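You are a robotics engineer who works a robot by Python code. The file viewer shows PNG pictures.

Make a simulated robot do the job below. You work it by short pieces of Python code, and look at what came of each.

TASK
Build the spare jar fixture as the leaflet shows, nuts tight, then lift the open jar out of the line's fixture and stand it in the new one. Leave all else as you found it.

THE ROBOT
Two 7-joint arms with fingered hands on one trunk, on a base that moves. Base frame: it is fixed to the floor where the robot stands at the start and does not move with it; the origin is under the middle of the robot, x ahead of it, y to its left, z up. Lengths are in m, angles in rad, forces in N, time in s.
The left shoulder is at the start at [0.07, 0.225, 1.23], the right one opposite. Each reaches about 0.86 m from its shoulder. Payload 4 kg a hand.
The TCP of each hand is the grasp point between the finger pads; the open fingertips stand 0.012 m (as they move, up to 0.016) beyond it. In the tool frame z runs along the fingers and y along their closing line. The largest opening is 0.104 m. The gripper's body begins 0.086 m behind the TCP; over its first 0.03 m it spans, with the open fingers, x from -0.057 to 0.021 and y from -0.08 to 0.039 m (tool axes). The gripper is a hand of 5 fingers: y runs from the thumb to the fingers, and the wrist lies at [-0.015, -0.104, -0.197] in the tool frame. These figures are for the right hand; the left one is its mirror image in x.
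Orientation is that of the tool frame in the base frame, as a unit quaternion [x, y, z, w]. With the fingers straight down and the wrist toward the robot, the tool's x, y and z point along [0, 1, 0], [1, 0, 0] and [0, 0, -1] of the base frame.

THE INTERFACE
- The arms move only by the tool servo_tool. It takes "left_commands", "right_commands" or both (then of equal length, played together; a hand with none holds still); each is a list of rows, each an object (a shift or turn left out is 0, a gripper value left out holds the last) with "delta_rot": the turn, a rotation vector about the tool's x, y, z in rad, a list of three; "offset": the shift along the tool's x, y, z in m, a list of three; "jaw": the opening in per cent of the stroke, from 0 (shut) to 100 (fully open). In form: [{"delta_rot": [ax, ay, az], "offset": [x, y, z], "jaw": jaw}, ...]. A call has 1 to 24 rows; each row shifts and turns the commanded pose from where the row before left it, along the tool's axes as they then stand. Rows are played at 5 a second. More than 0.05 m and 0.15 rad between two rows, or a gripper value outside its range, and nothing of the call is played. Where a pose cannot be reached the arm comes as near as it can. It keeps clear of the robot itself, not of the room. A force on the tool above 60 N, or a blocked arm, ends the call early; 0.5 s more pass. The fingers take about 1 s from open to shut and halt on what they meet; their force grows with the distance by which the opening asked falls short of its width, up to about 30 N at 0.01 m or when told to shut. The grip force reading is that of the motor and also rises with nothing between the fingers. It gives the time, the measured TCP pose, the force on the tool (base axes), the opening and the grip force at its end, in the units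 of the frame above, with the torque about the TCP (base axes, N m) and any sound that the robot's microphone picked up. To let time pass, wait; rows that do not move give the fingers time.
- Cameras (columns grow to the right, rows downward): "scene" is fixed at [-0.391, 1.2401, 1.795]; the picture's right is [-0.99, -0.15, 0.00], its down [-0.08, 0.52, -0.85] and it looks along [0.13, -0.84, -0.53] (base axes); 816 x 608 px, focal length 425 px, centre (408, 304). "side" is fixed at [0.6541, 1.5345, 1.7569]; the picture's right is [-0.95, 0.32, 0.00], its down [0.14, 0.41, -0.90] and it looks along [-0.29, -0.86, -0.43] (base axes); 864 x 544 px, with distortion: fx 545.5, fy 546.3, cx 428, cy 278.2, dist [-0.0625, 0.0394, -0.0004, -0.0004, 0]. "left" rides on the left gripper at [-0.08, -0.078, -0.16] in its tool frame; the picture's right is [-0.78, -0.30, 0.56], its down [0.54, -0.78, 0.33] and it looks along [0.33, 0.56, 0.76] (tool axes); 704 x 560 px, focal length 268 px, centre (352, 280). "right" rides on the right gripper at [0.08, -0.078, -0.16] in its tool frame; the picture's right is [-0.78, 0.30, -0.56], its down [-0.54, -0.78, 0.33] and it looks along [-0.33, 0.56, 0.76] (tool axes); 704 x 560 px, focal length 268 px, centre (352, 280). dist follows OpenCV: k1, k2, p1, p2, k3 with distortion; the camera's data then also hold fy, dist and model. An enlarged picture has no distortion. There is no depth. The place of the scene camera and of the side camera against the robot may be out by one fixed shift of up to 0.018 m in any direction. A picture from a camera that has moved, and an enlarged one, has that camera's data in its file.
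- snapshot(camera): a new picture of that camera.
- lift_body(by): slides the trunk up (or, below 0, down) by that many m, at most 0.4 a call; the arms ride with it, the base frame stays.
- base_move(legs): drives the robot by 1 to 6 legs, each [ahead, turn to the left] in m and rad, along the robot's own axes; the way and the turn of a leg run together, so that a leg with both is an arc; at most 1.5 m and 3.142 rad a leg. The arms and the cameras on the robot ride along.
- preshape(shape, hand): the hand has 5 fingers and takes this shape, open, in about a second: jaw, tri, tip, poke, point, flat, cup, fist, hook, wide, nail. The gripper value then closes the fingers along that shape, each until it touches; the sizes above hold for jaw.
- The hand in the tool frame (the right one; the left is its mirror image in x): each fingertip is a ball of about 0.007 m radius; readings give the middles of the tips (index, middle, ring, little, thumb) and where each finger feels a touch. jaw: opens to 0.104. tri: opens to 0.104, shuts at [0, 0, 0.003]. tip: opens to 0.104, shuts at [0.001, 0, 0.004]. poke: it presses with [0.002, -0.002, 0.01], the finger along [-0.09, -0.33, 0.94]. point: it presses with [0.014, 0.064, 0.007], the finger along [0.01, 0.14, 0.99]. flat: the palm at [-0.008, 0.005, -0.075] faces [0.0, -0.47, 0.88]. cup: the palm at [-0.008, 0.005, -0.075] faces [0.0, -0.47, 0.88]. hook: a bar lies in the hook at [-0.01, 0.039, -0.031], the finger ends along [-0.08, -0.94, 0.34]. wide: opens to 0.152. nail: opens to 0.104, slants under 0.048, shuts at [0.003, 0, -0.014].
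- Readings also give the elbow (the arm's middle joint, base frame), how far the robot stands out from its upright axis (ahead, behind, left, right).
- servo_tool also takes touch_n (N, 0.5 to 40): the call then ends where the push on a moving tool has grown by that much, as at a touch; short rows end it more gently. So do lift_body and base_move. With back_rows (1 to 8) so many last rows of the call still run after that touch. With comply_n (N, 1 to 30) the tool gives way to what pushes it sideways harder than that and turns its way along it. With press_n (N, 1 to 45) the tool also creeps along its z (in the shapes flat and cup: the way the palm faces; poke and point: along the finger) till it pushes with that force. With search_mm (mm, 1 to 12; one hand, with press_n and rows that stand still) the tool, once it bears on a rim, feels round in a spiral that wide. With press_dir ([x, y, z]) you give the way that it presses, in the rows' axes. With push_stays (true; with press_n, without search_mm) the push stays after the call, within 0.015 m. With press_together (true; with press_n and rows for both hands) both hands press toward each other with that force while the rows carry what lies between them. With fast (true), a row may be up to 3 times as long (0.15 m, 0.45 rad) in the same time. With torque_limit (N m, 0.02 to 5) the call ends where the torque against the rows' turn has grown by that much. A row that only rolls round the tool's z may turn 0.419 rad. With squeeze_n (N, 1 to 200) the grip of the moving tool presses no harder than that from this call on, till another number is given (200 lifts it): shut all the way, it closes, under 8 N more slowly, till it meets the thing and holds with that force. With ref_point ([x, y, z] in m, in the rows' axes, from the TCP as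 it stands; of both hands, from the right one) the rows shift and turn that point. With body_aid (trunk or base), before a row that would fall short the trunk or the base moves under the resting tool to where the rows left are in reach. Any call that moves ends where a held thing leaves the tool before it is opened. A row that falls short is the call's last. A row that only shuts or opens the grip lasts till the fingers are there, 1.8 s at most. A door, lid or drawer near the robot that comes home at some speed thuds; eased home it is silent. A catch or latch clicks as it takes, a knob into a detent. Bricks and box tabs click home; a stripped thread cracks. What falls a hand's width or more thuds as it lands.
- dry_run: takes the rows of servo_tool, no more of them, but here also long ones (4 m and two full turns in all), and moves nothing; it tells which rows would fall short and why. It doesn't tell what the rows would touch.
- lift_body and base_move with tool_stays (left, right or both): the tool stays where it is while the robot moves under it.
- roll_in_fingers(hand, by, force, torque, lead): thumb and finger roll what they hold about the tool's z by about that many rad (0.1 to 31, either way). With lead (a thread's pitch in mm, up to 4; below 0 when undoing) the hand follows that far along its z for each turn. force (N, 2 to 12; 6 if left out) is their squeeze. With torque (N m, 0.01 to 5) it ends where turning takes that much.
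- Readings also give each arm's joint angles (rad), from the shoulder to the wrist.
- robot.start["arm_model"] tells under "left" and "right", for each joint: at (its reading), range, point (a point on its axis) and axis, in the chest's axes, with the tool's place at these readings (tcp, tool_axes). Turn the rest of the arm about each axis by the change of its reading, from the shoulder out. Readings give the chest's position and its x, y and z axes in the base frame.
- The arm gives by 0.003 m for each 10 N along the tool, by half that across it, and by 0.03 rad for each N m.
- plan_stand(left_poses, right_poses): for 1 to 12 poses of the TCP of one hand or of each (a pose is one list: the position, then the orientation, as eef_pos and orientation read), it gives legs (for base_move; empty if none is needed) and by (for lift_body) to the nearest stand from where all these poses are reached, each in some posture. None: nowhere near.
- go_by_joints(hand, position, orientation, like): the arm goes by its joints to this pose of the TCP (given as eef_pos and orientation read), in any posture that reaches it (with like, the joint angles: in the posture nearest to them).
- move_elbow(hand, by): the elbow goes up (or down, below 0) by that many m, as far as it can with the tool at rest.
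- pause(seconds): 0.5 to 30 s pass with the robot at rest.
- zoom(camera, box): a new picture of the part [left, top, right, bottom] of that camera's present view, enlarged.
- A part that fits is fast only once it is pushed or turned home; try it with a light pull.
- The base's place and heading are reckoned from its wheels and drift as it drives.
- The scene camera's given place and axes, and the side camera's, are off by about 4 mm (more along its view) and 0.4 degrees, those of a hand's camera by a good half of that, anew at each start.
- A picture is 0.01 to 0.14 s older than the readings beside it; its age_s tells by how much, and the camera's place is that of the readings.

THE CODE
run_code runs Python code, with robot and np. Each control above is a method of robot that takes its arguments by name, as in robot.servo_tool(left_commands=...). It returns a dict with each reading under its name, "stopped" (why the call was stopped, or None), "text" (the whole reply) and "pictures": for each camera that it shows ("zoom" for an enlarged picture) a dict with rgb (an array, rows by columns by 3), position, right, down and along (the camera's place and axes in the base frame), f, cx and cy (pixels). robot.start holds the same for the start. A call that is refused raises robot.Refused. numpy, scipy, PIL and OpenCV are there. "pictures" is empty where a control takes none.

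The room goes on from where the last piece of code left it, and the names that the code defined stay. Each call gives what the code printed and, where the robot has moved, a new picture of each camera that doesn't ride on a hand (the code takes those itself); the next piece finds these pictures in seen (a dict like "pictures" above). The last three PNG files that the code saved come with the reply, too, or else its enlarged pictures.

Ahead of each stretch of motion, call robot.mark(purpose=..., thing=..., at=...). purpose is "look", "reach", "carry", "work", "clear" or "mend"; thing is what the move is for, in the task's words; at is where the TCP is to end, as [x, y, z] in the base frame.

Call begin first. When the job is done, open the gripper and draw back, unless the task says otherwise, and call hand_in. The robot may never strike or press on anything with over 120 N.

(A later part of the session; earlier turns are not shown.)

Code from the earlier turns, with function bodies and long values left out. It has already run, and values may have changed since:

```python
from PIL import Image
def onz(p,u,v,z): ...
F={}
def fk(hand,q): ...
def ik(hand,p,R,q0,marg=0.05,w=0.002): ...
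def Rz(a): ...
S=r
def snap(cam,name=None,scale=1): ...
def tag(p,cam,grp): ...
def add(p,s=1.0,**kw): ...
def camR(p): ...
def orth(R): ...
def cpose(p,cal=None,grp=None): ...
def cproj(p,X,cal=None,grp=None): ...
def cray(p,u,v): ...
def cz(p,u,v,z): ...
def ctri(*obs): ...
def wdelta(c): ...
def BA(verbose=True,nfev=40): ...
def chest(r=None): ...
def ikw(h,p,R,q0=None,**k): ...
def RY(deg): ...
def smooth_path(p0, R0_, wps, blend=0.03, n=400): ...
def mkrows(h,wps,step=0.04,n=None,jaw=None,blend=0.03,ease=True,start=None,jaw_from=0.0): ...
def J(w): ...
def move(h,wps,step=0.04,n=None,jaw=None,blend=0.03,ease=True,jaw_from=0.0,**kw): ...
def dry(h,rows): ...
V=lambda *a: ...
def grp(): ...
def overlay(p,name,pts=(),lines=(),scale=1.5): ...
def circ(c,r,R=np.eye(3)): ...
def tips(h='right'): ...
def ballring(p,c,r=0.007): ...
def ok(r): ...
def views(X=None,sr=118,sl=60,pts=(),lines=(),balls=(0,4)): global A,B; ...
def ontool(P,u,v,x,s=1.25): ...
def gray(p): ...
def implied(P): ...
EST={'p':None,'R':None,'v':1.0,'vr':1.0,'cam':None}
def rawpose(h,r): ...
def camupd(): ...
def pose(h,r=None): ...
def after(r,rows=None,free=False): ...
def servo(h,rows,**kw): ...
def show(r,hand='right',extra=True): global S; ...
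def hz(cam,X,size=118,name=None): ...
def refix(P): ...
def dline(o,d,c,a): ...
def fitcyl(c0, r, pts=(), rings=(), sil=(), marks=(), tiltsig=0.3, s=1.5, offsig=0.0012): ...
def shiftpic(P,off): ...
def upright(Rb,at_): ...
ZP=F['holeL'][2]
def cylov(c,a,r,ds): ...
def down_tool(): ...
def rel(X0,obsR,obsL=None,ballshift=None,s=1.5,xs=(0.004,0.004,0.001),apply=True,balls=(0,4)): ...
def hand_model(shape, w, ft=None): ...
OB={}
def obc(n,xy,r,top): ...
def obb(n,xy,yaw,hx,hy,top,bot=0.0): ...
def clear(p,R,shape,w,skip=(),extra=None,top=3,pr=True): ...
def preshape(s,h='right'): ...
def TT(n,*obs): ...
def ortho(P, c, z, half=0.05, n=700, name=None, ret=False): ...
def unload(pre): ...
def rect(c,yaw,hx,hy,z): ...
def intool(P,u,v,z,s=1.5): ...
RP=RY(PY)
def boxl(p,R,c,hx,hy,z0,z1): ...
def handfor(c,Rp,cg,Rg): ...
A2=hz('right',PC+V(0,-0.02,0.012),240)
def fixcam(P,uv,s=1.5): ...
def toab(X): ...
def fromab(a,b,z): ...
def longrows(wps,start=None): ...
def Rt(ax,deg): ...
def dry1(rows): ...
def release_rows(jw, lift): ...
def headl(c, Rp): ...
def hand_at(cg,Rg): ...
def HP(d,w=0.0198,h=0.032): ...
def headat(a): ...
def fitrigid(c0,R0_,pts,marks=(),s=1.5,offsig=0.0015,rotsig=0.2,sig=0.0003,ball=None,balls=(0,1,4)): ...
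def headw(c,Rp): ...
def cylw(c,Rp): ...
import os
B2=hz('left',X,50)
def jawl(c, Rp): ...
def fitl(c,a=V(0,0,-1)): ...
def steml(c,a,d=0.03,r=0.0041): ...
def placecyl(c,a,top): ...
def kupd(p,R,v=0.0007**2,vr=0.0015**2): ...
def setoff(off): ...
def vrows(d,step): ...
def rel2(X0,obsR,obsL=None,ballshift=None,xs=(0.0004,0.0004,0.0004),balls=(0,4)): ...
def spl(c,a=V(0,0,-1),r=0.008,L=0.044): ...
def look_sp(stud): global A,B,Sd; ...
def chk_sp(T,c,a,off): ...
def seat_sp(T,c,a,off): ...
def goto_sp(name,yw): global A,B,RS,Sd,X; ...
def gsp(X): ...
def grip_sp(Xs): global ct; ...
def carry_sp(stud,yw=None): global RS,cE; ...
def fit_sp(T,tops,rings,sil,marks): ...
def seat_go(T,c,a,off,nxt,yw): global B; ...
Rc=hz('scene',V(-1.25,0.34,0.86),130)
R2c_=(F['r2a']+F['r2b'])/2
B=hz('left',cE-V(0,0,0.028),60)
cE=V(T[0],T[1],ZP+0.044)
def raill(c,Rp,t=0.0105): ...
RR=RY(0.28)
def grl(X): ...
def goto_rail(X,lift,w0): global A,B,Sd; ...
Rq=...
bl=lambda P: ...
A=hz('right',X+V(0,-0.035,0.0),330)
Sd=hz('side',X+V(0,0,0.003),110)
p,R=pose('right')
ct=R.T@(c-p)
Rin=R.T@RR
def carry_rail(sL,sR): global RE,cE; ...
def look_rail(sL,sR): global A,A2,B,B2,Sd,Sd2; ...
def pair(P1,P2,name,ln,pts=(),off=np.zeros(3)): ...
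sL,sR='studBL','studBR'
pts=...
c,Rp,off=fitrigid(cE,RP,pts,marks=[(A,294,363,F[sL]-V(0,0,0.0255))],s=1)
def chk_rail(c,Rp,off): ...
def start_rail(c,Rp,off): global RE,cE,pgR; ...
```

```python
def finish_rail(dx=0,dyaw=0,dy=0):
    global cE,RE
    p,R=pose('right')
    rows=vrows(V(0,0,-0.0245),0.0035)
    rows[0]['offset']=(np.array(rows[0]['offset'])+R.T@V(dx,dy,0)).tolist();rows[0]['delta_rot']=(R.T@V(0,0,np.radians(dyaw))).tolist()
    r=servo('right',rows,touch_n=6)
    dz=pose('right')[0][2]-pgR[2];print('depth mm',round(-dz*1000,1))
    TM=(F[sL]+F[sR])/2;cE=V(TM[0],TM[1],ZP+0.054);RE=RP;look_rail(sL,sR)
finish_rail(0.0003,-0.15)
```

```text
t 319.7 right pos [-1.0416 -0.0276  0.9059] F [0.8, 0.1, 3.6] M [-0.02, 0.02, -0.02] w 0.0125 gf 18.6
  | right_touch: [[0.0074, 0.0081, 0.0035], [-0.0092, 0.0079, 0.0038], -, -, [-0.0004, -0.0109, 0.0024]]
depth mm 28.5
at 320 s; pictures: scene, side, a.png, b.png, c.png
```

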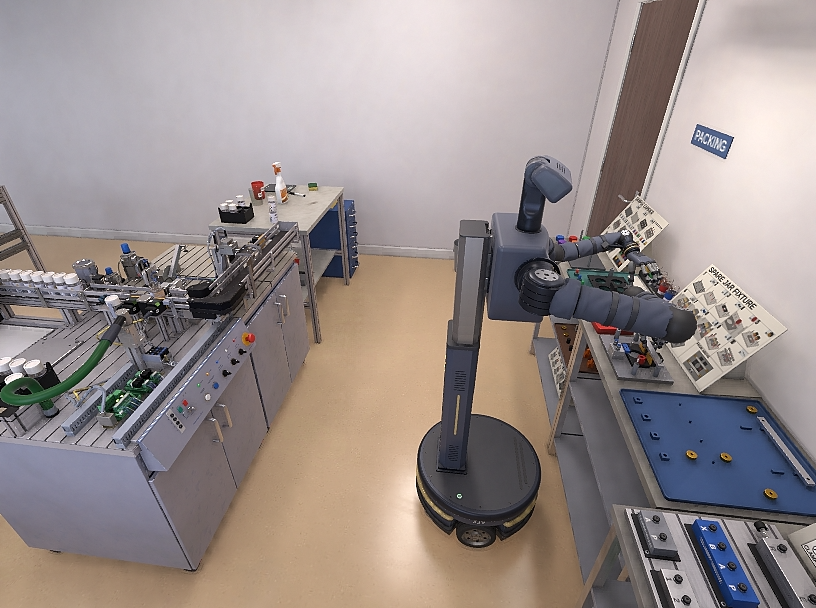

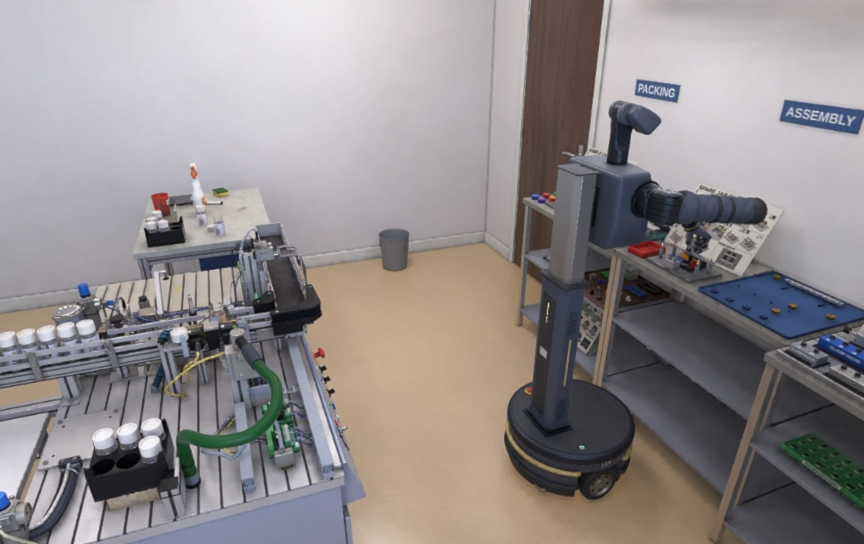

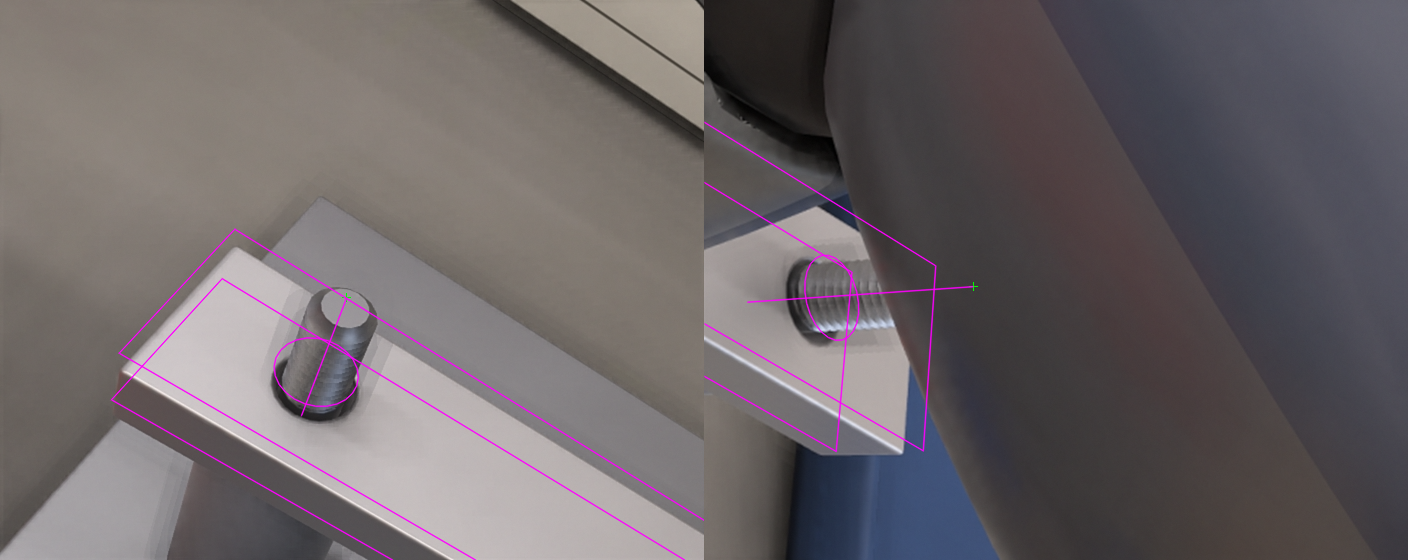

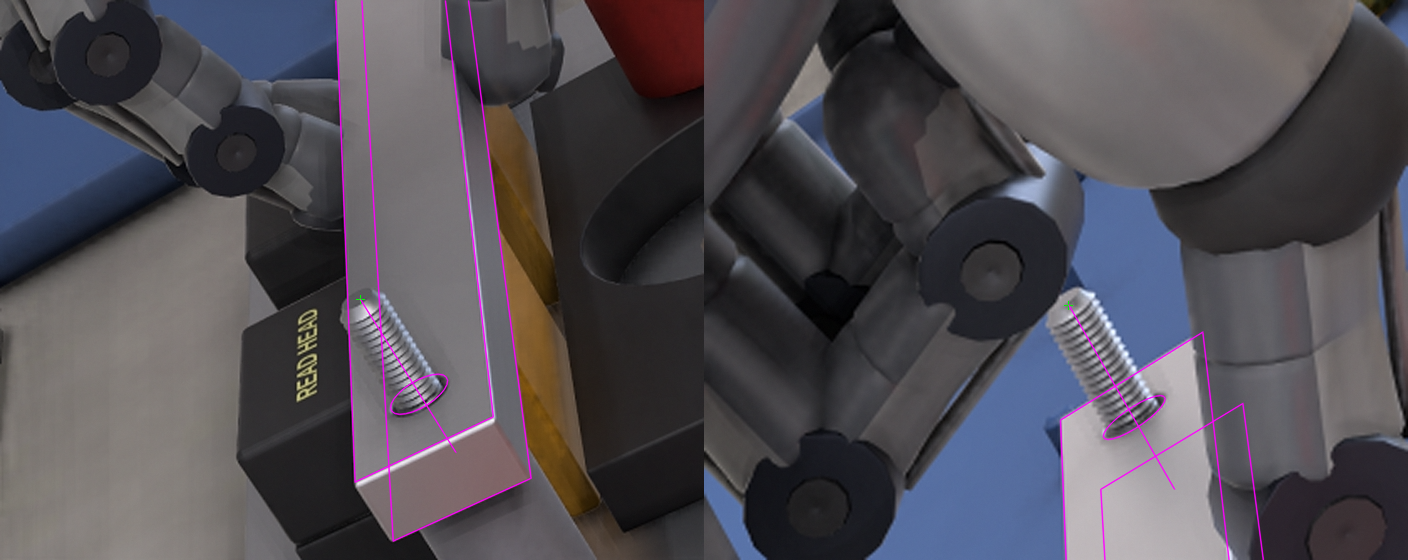

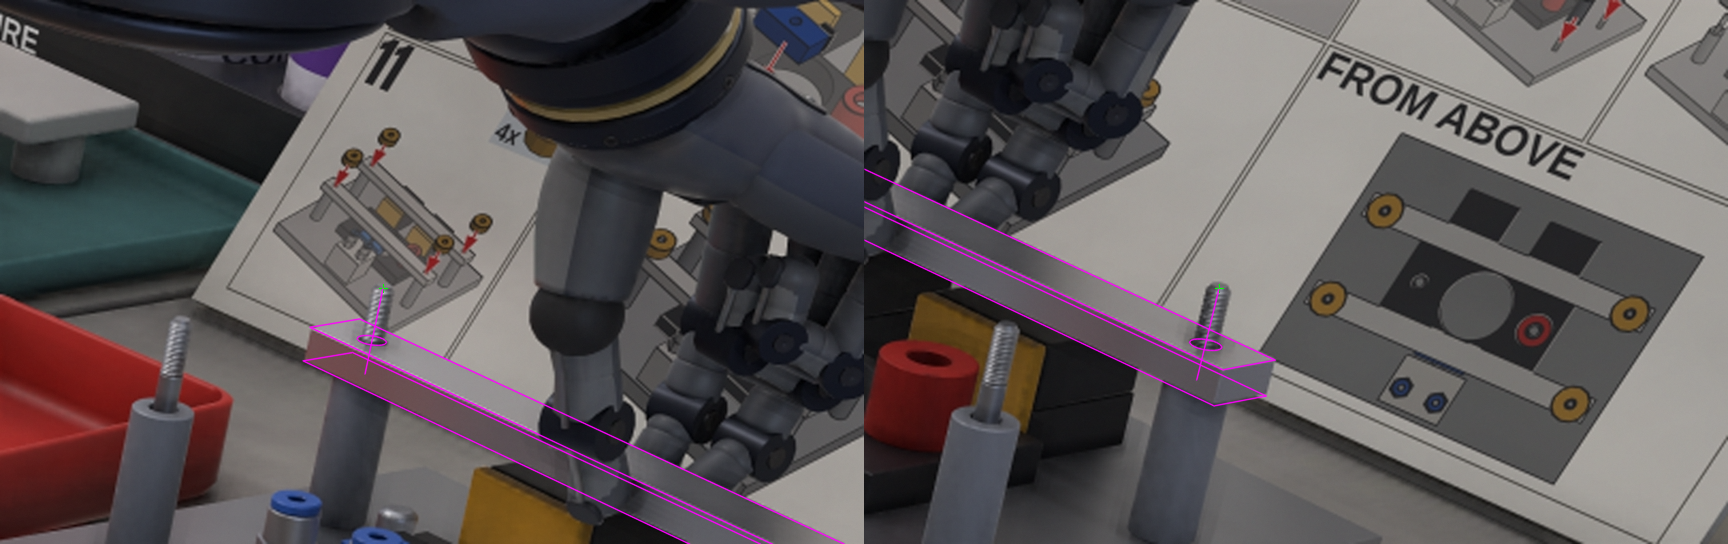

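```python
def goto_rail(X,lift):
    global A,B,Sd
    p,R=pose('right');g=grl(X);EST['bias']*=0.5
    rows=mkrows('right',[(V(p[0],p[1],lift),R),(V(-1.10,0.19,lift),RR),(g+V(0.02,-0.015,0.075),RR),(g+V(0,0,0.05),RR),(g+V(0,0,0.018),RR)],0.04,jaw=J(0.029),blend=0.04)
    t=robot.dry_run(right_commands=rows[:24])['text'].split('\n')[0];print(len(rows),t[:200]);assert t.startswith('every')
    robot.mark(purpose='reach',thing='rail',at=g.tolist())
    ok(servo('right',rows));print((pose('right')[0]-g)*1000)
    A=hz('right',X+V(0,-0.035,0.0),330);overlay(A,'a.png',lines=raill(X,RR)+bl(A))
    B=hz('left',X+V(0,0,0.006),60);overlay(B,'b.png',lines=raill(X,RR)+bl(B))
    Sd=hz('side',X+V(0,0,0.003),110);overlay(Sd,'c.png',lines=raill(X,RR)+bl(Sd))
OB['railB']=('b',fromab(0,0.035,0)[:2],np.radians(0.25),0.009,0.112,ZP+0.054,ZP+0.044)
robot.mark(purpose='clear',thing='rail',at=(pose('right')[0]+V(0,0,0.06)).tolist())
ok(servo('right',release_rows(0.029,0.0015)))
goto_rail(R2c_,0.965)
```

```text
t 321.4 right pos [-1.041  -0.027   0.9071] F [-0.6, 0.6, -0.4] M [0.01, 0.02, 0.03] w 0.0298 gf 0.1
17 every row is in reach
t 325.2 right pos [-1.2814  0.3412  0.8801] F [0.6, -0.8, 0.5] M [0.02, 0.04, 0.05] w 0.0298 gf 0.0
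[-1.7145  0.5704 17.4226]
at 325 s; pictures: scene, side, a.png, b.png, c.png
```

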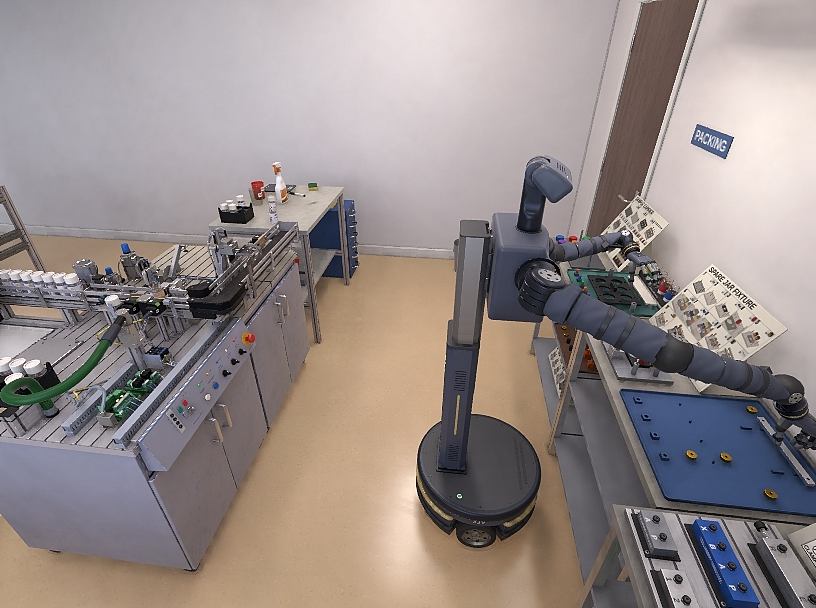

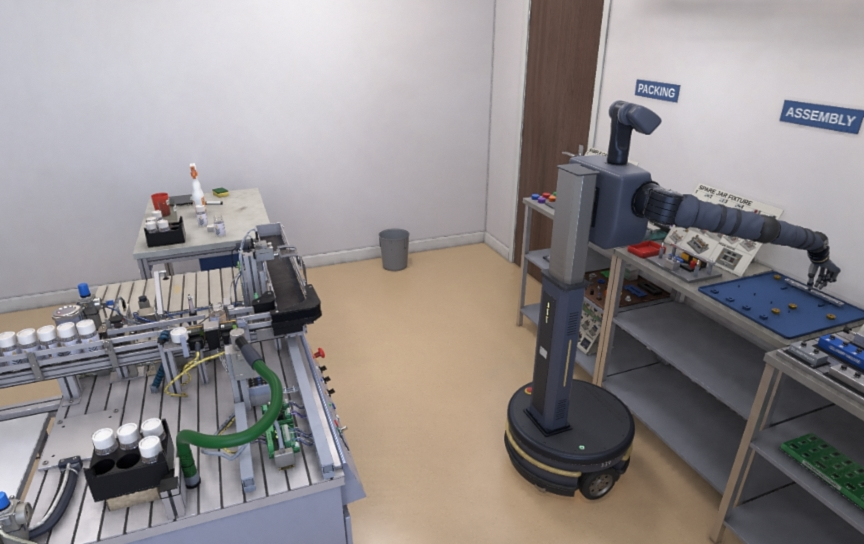

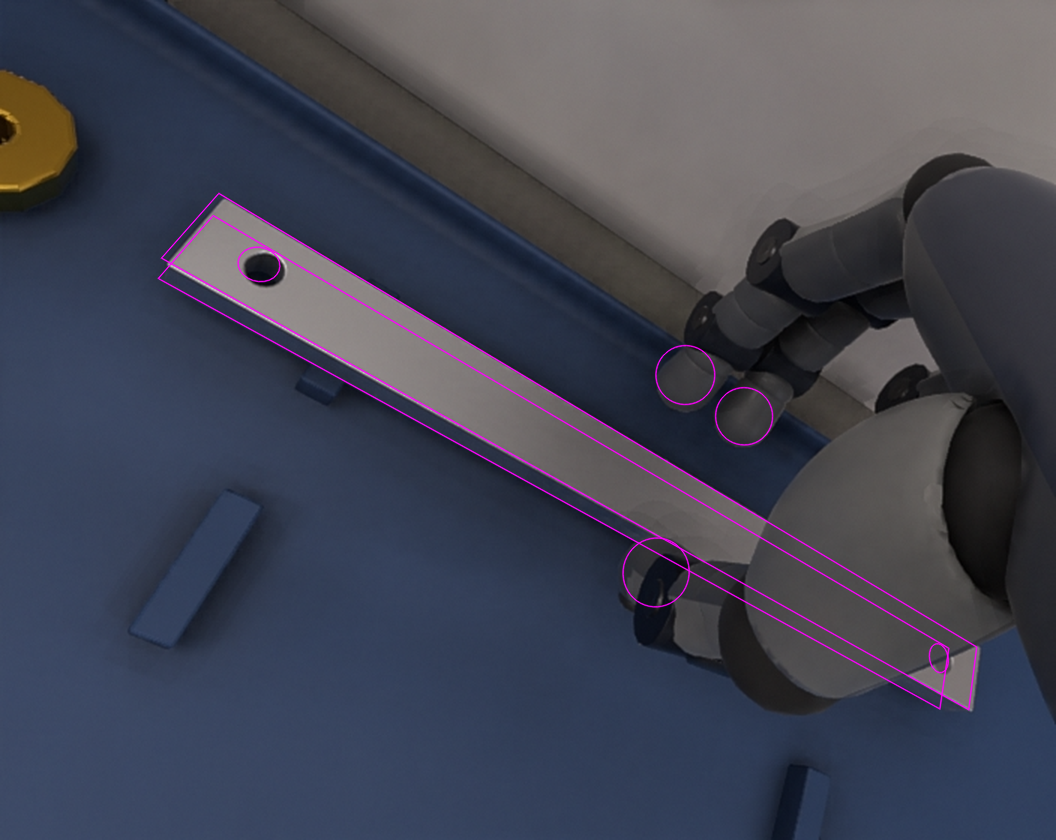

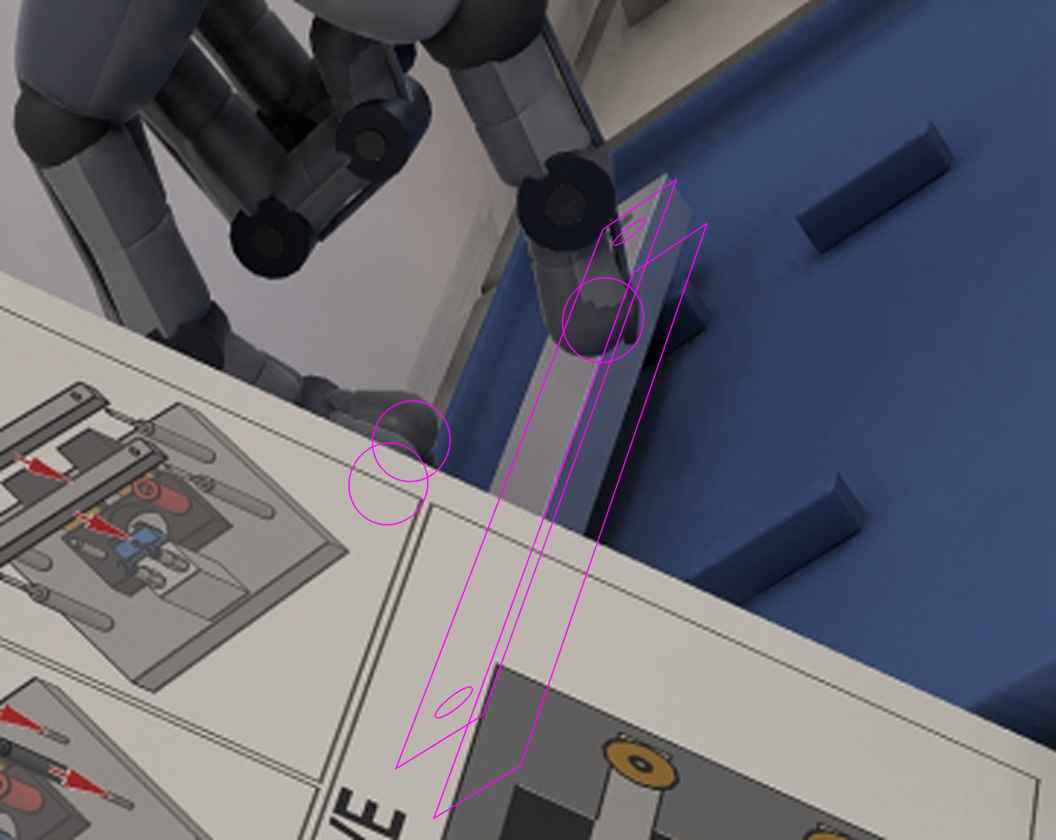

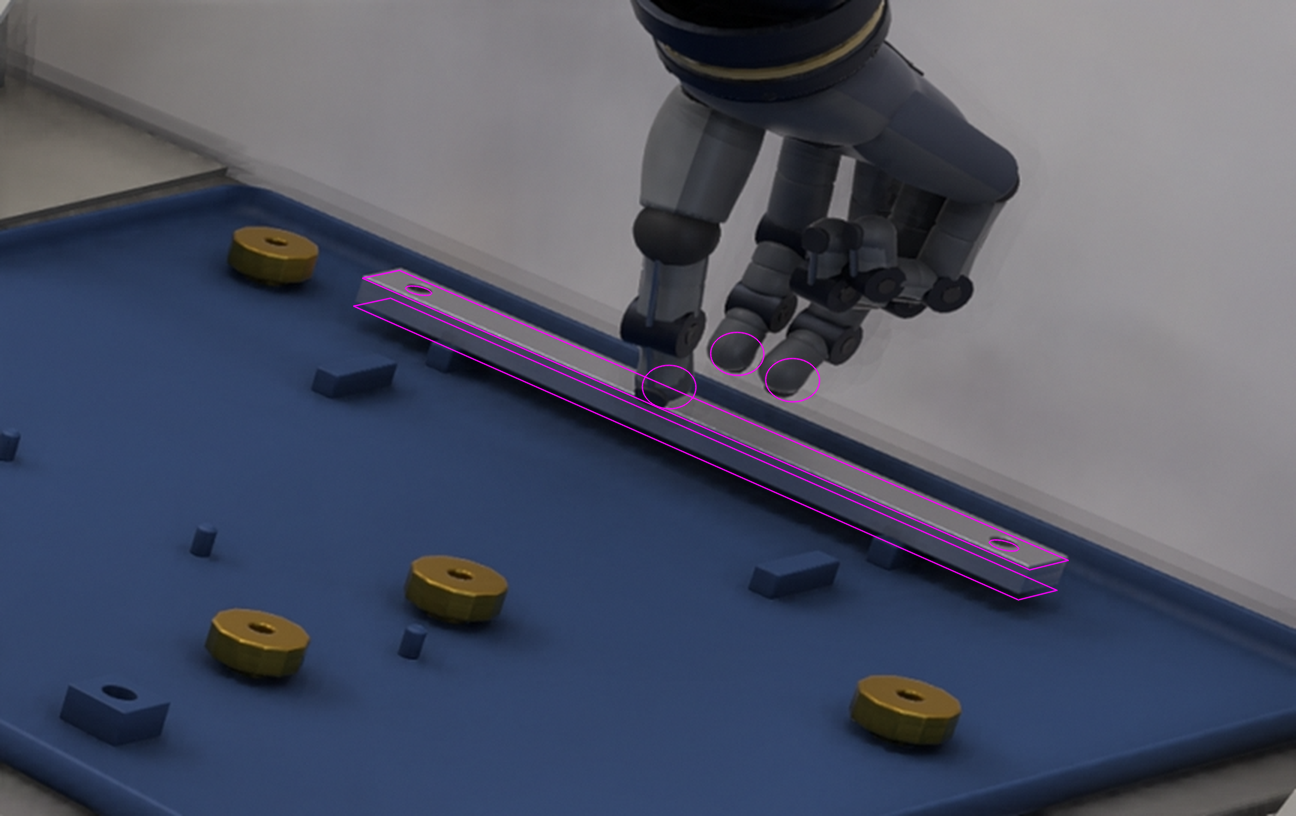

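```python
N3=hz('right',F['nut3'],118)
pts=[(A,264,268,Rq['hL']),(A,223,198,Rq['Lb']),(A,168,263,Rq['Lf']),(A,979,647,Rq['Rb']),(A,972,711,Rq['Rf']),
(Sd,420,289,Rq['hL']),(Sd,1003,543,Rq['hR']),(Rc,728,203,Rq['hL']),(Rc,1151,753,Rq['hR'])]
c,Rp,off=fitrigid(R2c_,RR,pts,rotsig=0.005,sig=0.0004,ball=(-1,-2))
setoff(off);g=grl(c)
robot.mark(purpose='reach',thing='rail',at=g.tolist())
ok(move('right',[(g+V(0,0,0.009),RR),(g,RR)],step=0.008,blend=0.004,touch_n=5))
ok(servo('right',[{'jaw':0},{},{}],squeeze_n=18))
tch=S['right_touch'];assert tch[0] and tch[1] and tch[4] and S['right_gripper_width']>0.009
ct=V(0,-0.0022,-0.0006);Rin=np.eye(3)
sL,sR='studFL','studFR'
carry_rail(sL,sR)
```

```text
c [-1.2788  0.3407  0.8641] rot deg [ 0.07 -0.01  0.02] off [ 0.0003 -0.0008  0.0007] res mm [0.06 0.24 0.23 0.35 0.16 0.38 0.46 0.3  0.25 0.06]
t 326.6 right pos [-1.279   0.3408  0.8626] F [0.5, -0.7, 1.1] M [-0.03, 0.01, 0.01] w 0.0298 gf 0.1
  err mm [ 0.3 -0.2 -0.7] deg [ 0.03 -0.2   0.33]
t 328.5 right pos [-1.2788  0.3407  0.8621] F [-0.29, 0.0, 0.04] M [-0.01, -0.01, 0.01] w 0.012 gf 18.4
  | right_touch: [[0.0093, 0.0069, 0.0042], [-0.01, 0.0078, 0.0036], -, -, [-0.0004, -0.0108, 0.0027]]
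21 every row is in reach
t 333.2 right pos [-0.9708 -0.0279  0.9405] F [0.0, 0.1, -0.7] M [0.02, -0.01, -0.01] w 0.0124 gf 17.7
  | right_touch: [[0.009, 0.0074, 0.0044], [-0.0093, 0.008, 0.0041], -, -, [0.0006, -0.0104, 0.0024]]
[ 1.1851 -0.6434 -1.1942]
at 333 s; pictures: scene, side, a.png, b.png, c.png
```

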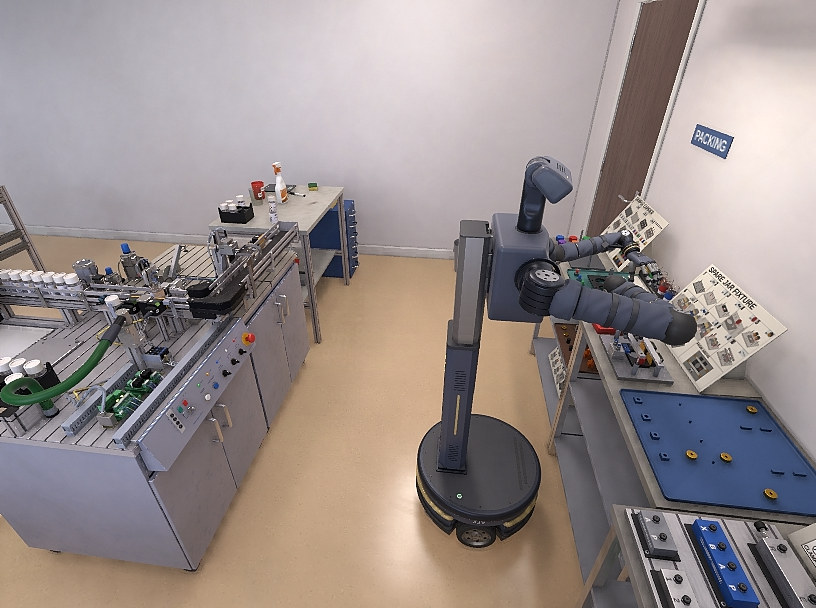

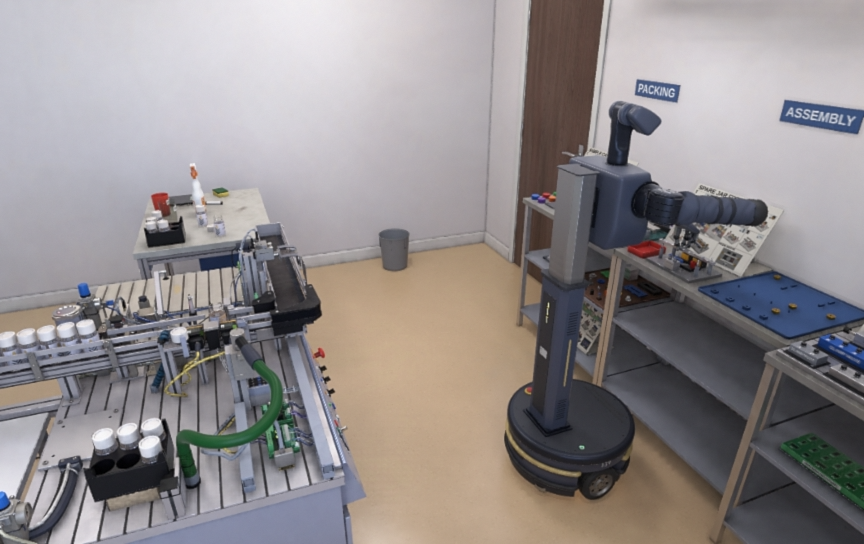

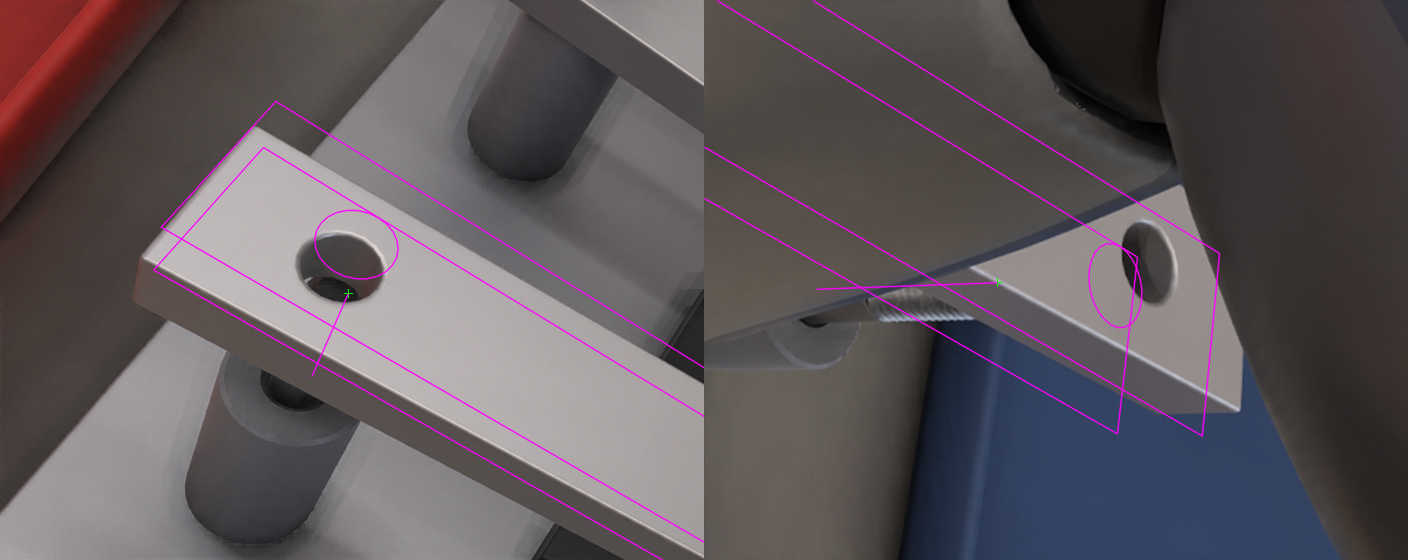

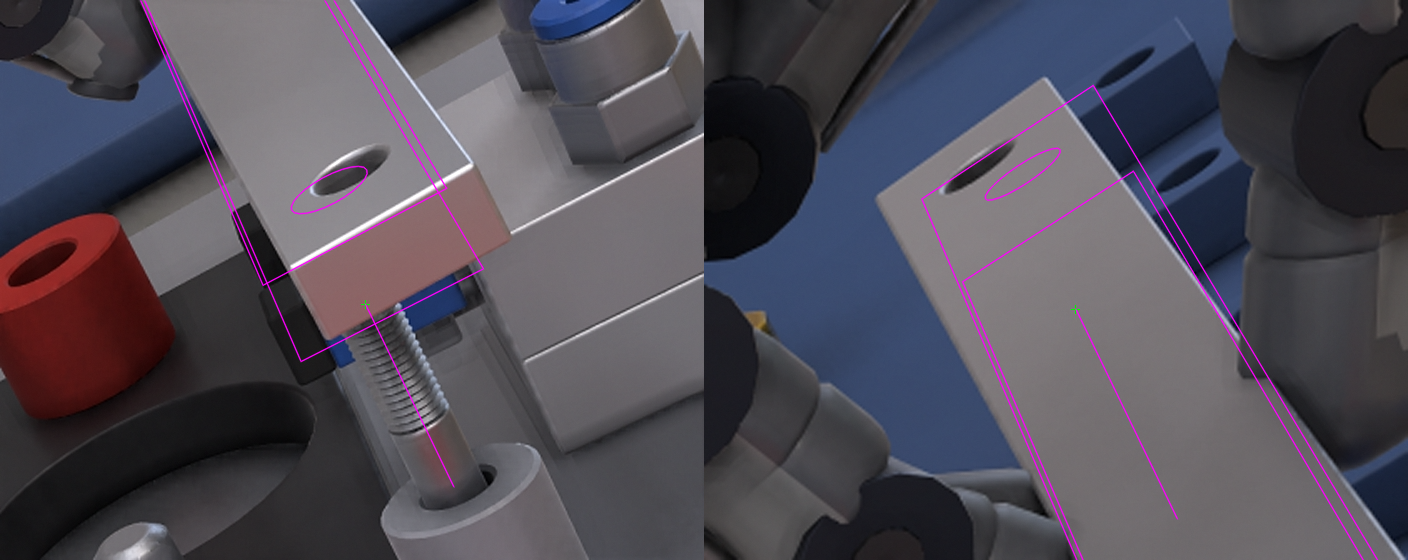

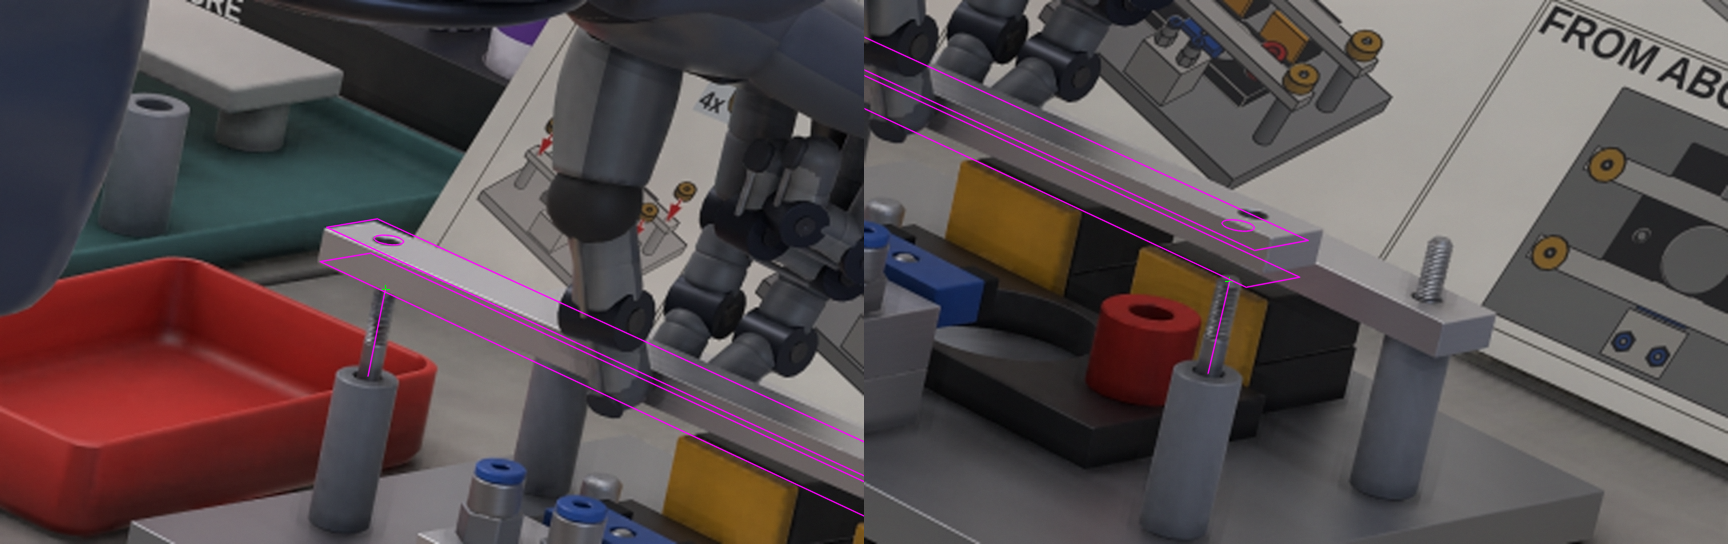

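```python
pts=[(A,341,266,Rq['hL']),(A,258,126,Rq['Lb']),(A,143,257,Rq['Lf']),(A,134,301,Rq['Lfb']),(A2,446,262,Rq['hR']),(A2,536,409,Rq['Rf']),(A2,456,412,Rq['Rfb']),
(B,350,170,Rq['hL']),(B,289,266,Rq['Lb']),(B,472,163,Rq['Lf']),(B,511,236,Rq['Lfb']),(B,330,342,Rq['Lbb']),(B2,275,168,Rq['hR']),(B2,172,197,Rq['Rb']),(B2,342,77,Rq['Rf']),
(Sd,388,239,Rq['hL']),(Sd2,389,214,Rq['hR']),(Sd2,458,230,Rq['Rb']),(Sd2,407,239,Rq['Rf']),(Sd2,401,275,Rq['Rfb'])]
c,Rp,off=fitrigid(cE,RP,pts,marks=[(A,296,382,F[sL]-V(0,0,0.0255))],s=1)
chk_rail(c,Rp,off)
```

```text
c [-0.969  -0.0267  0.9428] rot deg [ 0.97 -1.84  1.78] off [-0.0011  0.0008 -0.0006] res mm [0.2  0.26 0.15 0.08 0.18 0.28 0.45 0.27 0.07 0.25 0.39 0.2  0.14 0.02 0.34 0.76 0.2  0.38 0.35 0.42 0.67]
studFL [4.1 0.7 4.9]
studFR [-1.9  0.8  8. ]
at 333 s; pictures: a.png, b.png, c.png
```

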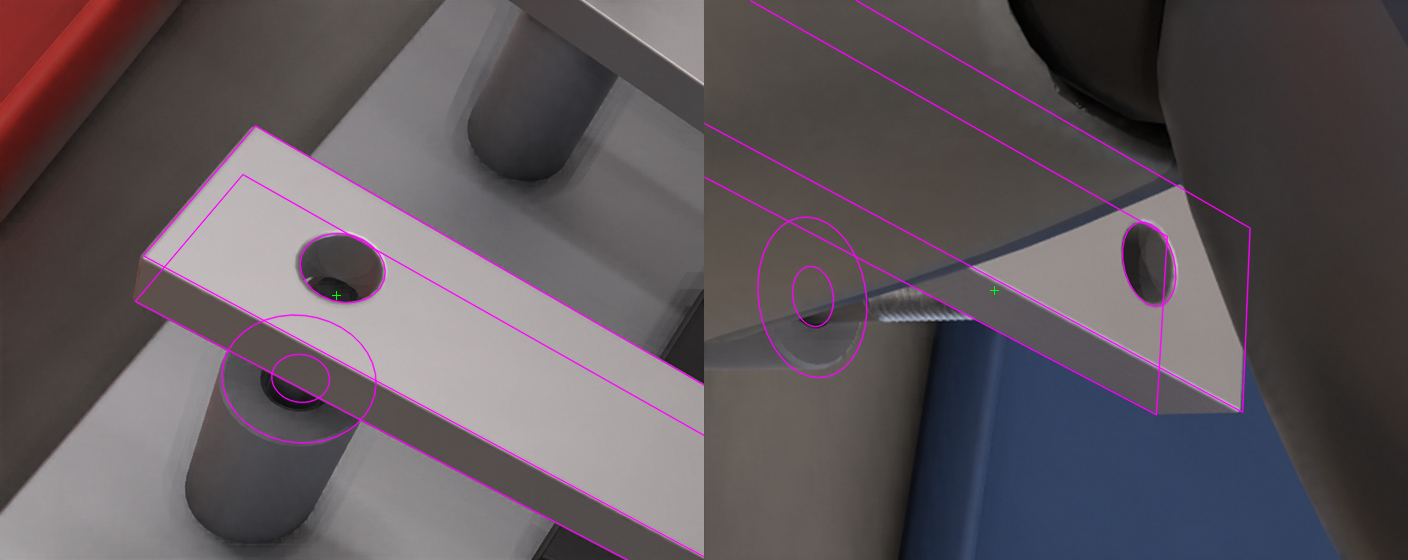

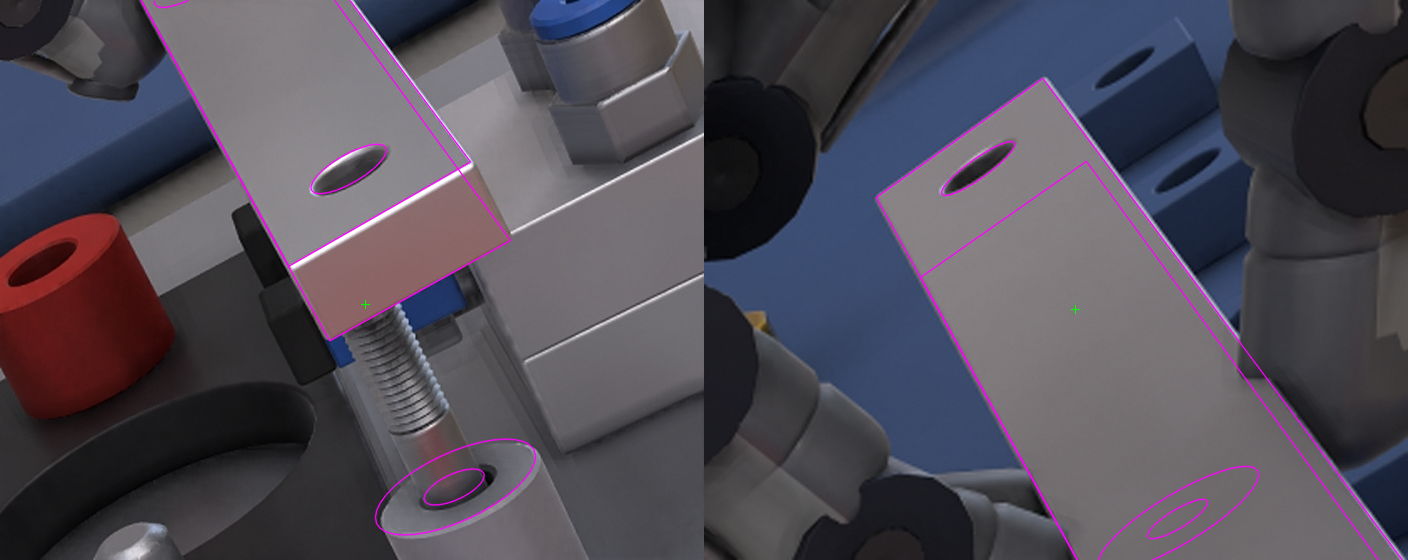

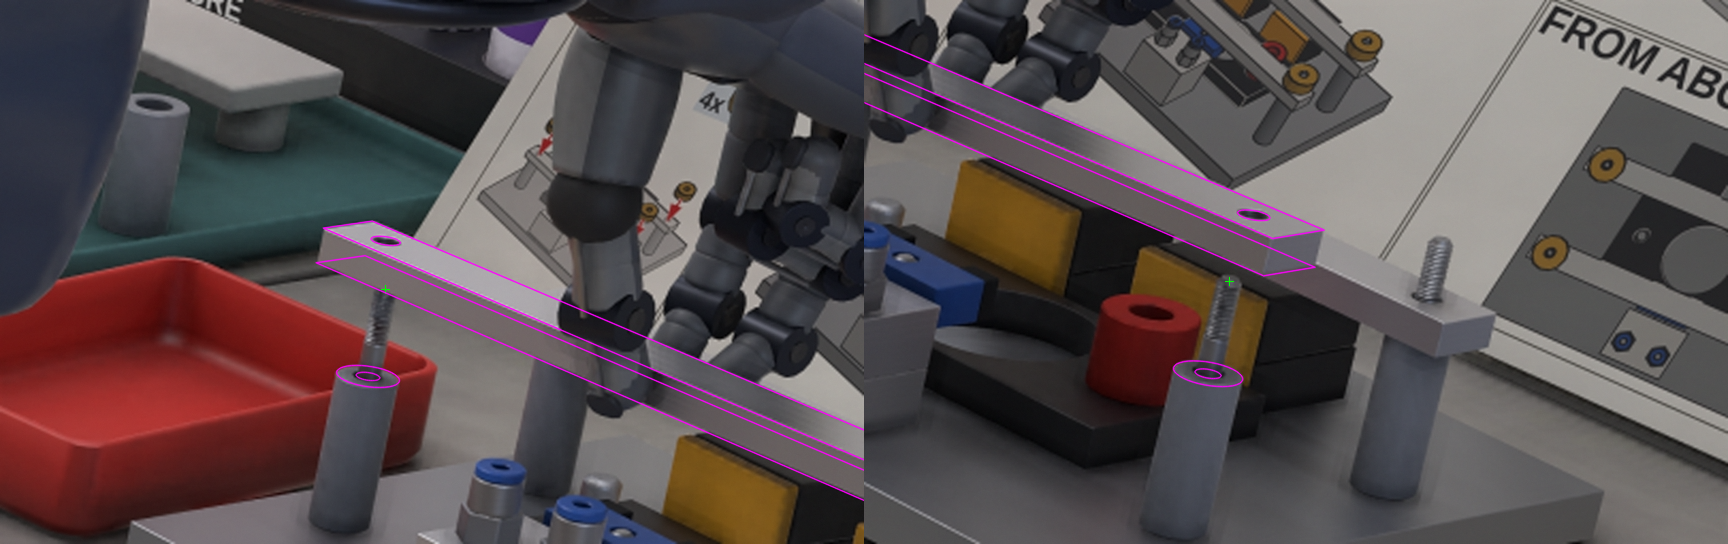

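```python
start_rail(c,Rp,off)
```

```text
t 334.9 right pos [-0.9726 -0.0277  0.927 ] F [0.1, 0.8, -0.7] M [-0.04, 0.02, 0.02] w 0.0124 gf 18.3
  | right_touch: [[0.0083, 0.0071, 0.0039], [-0.0094, 0.0081, 0.0036], -, -, [-0.0001, -0.0102, 0.0027]]
depth mm 6.6
at 335 s; pictures: scene, side, a.png, b.png, c.png
```

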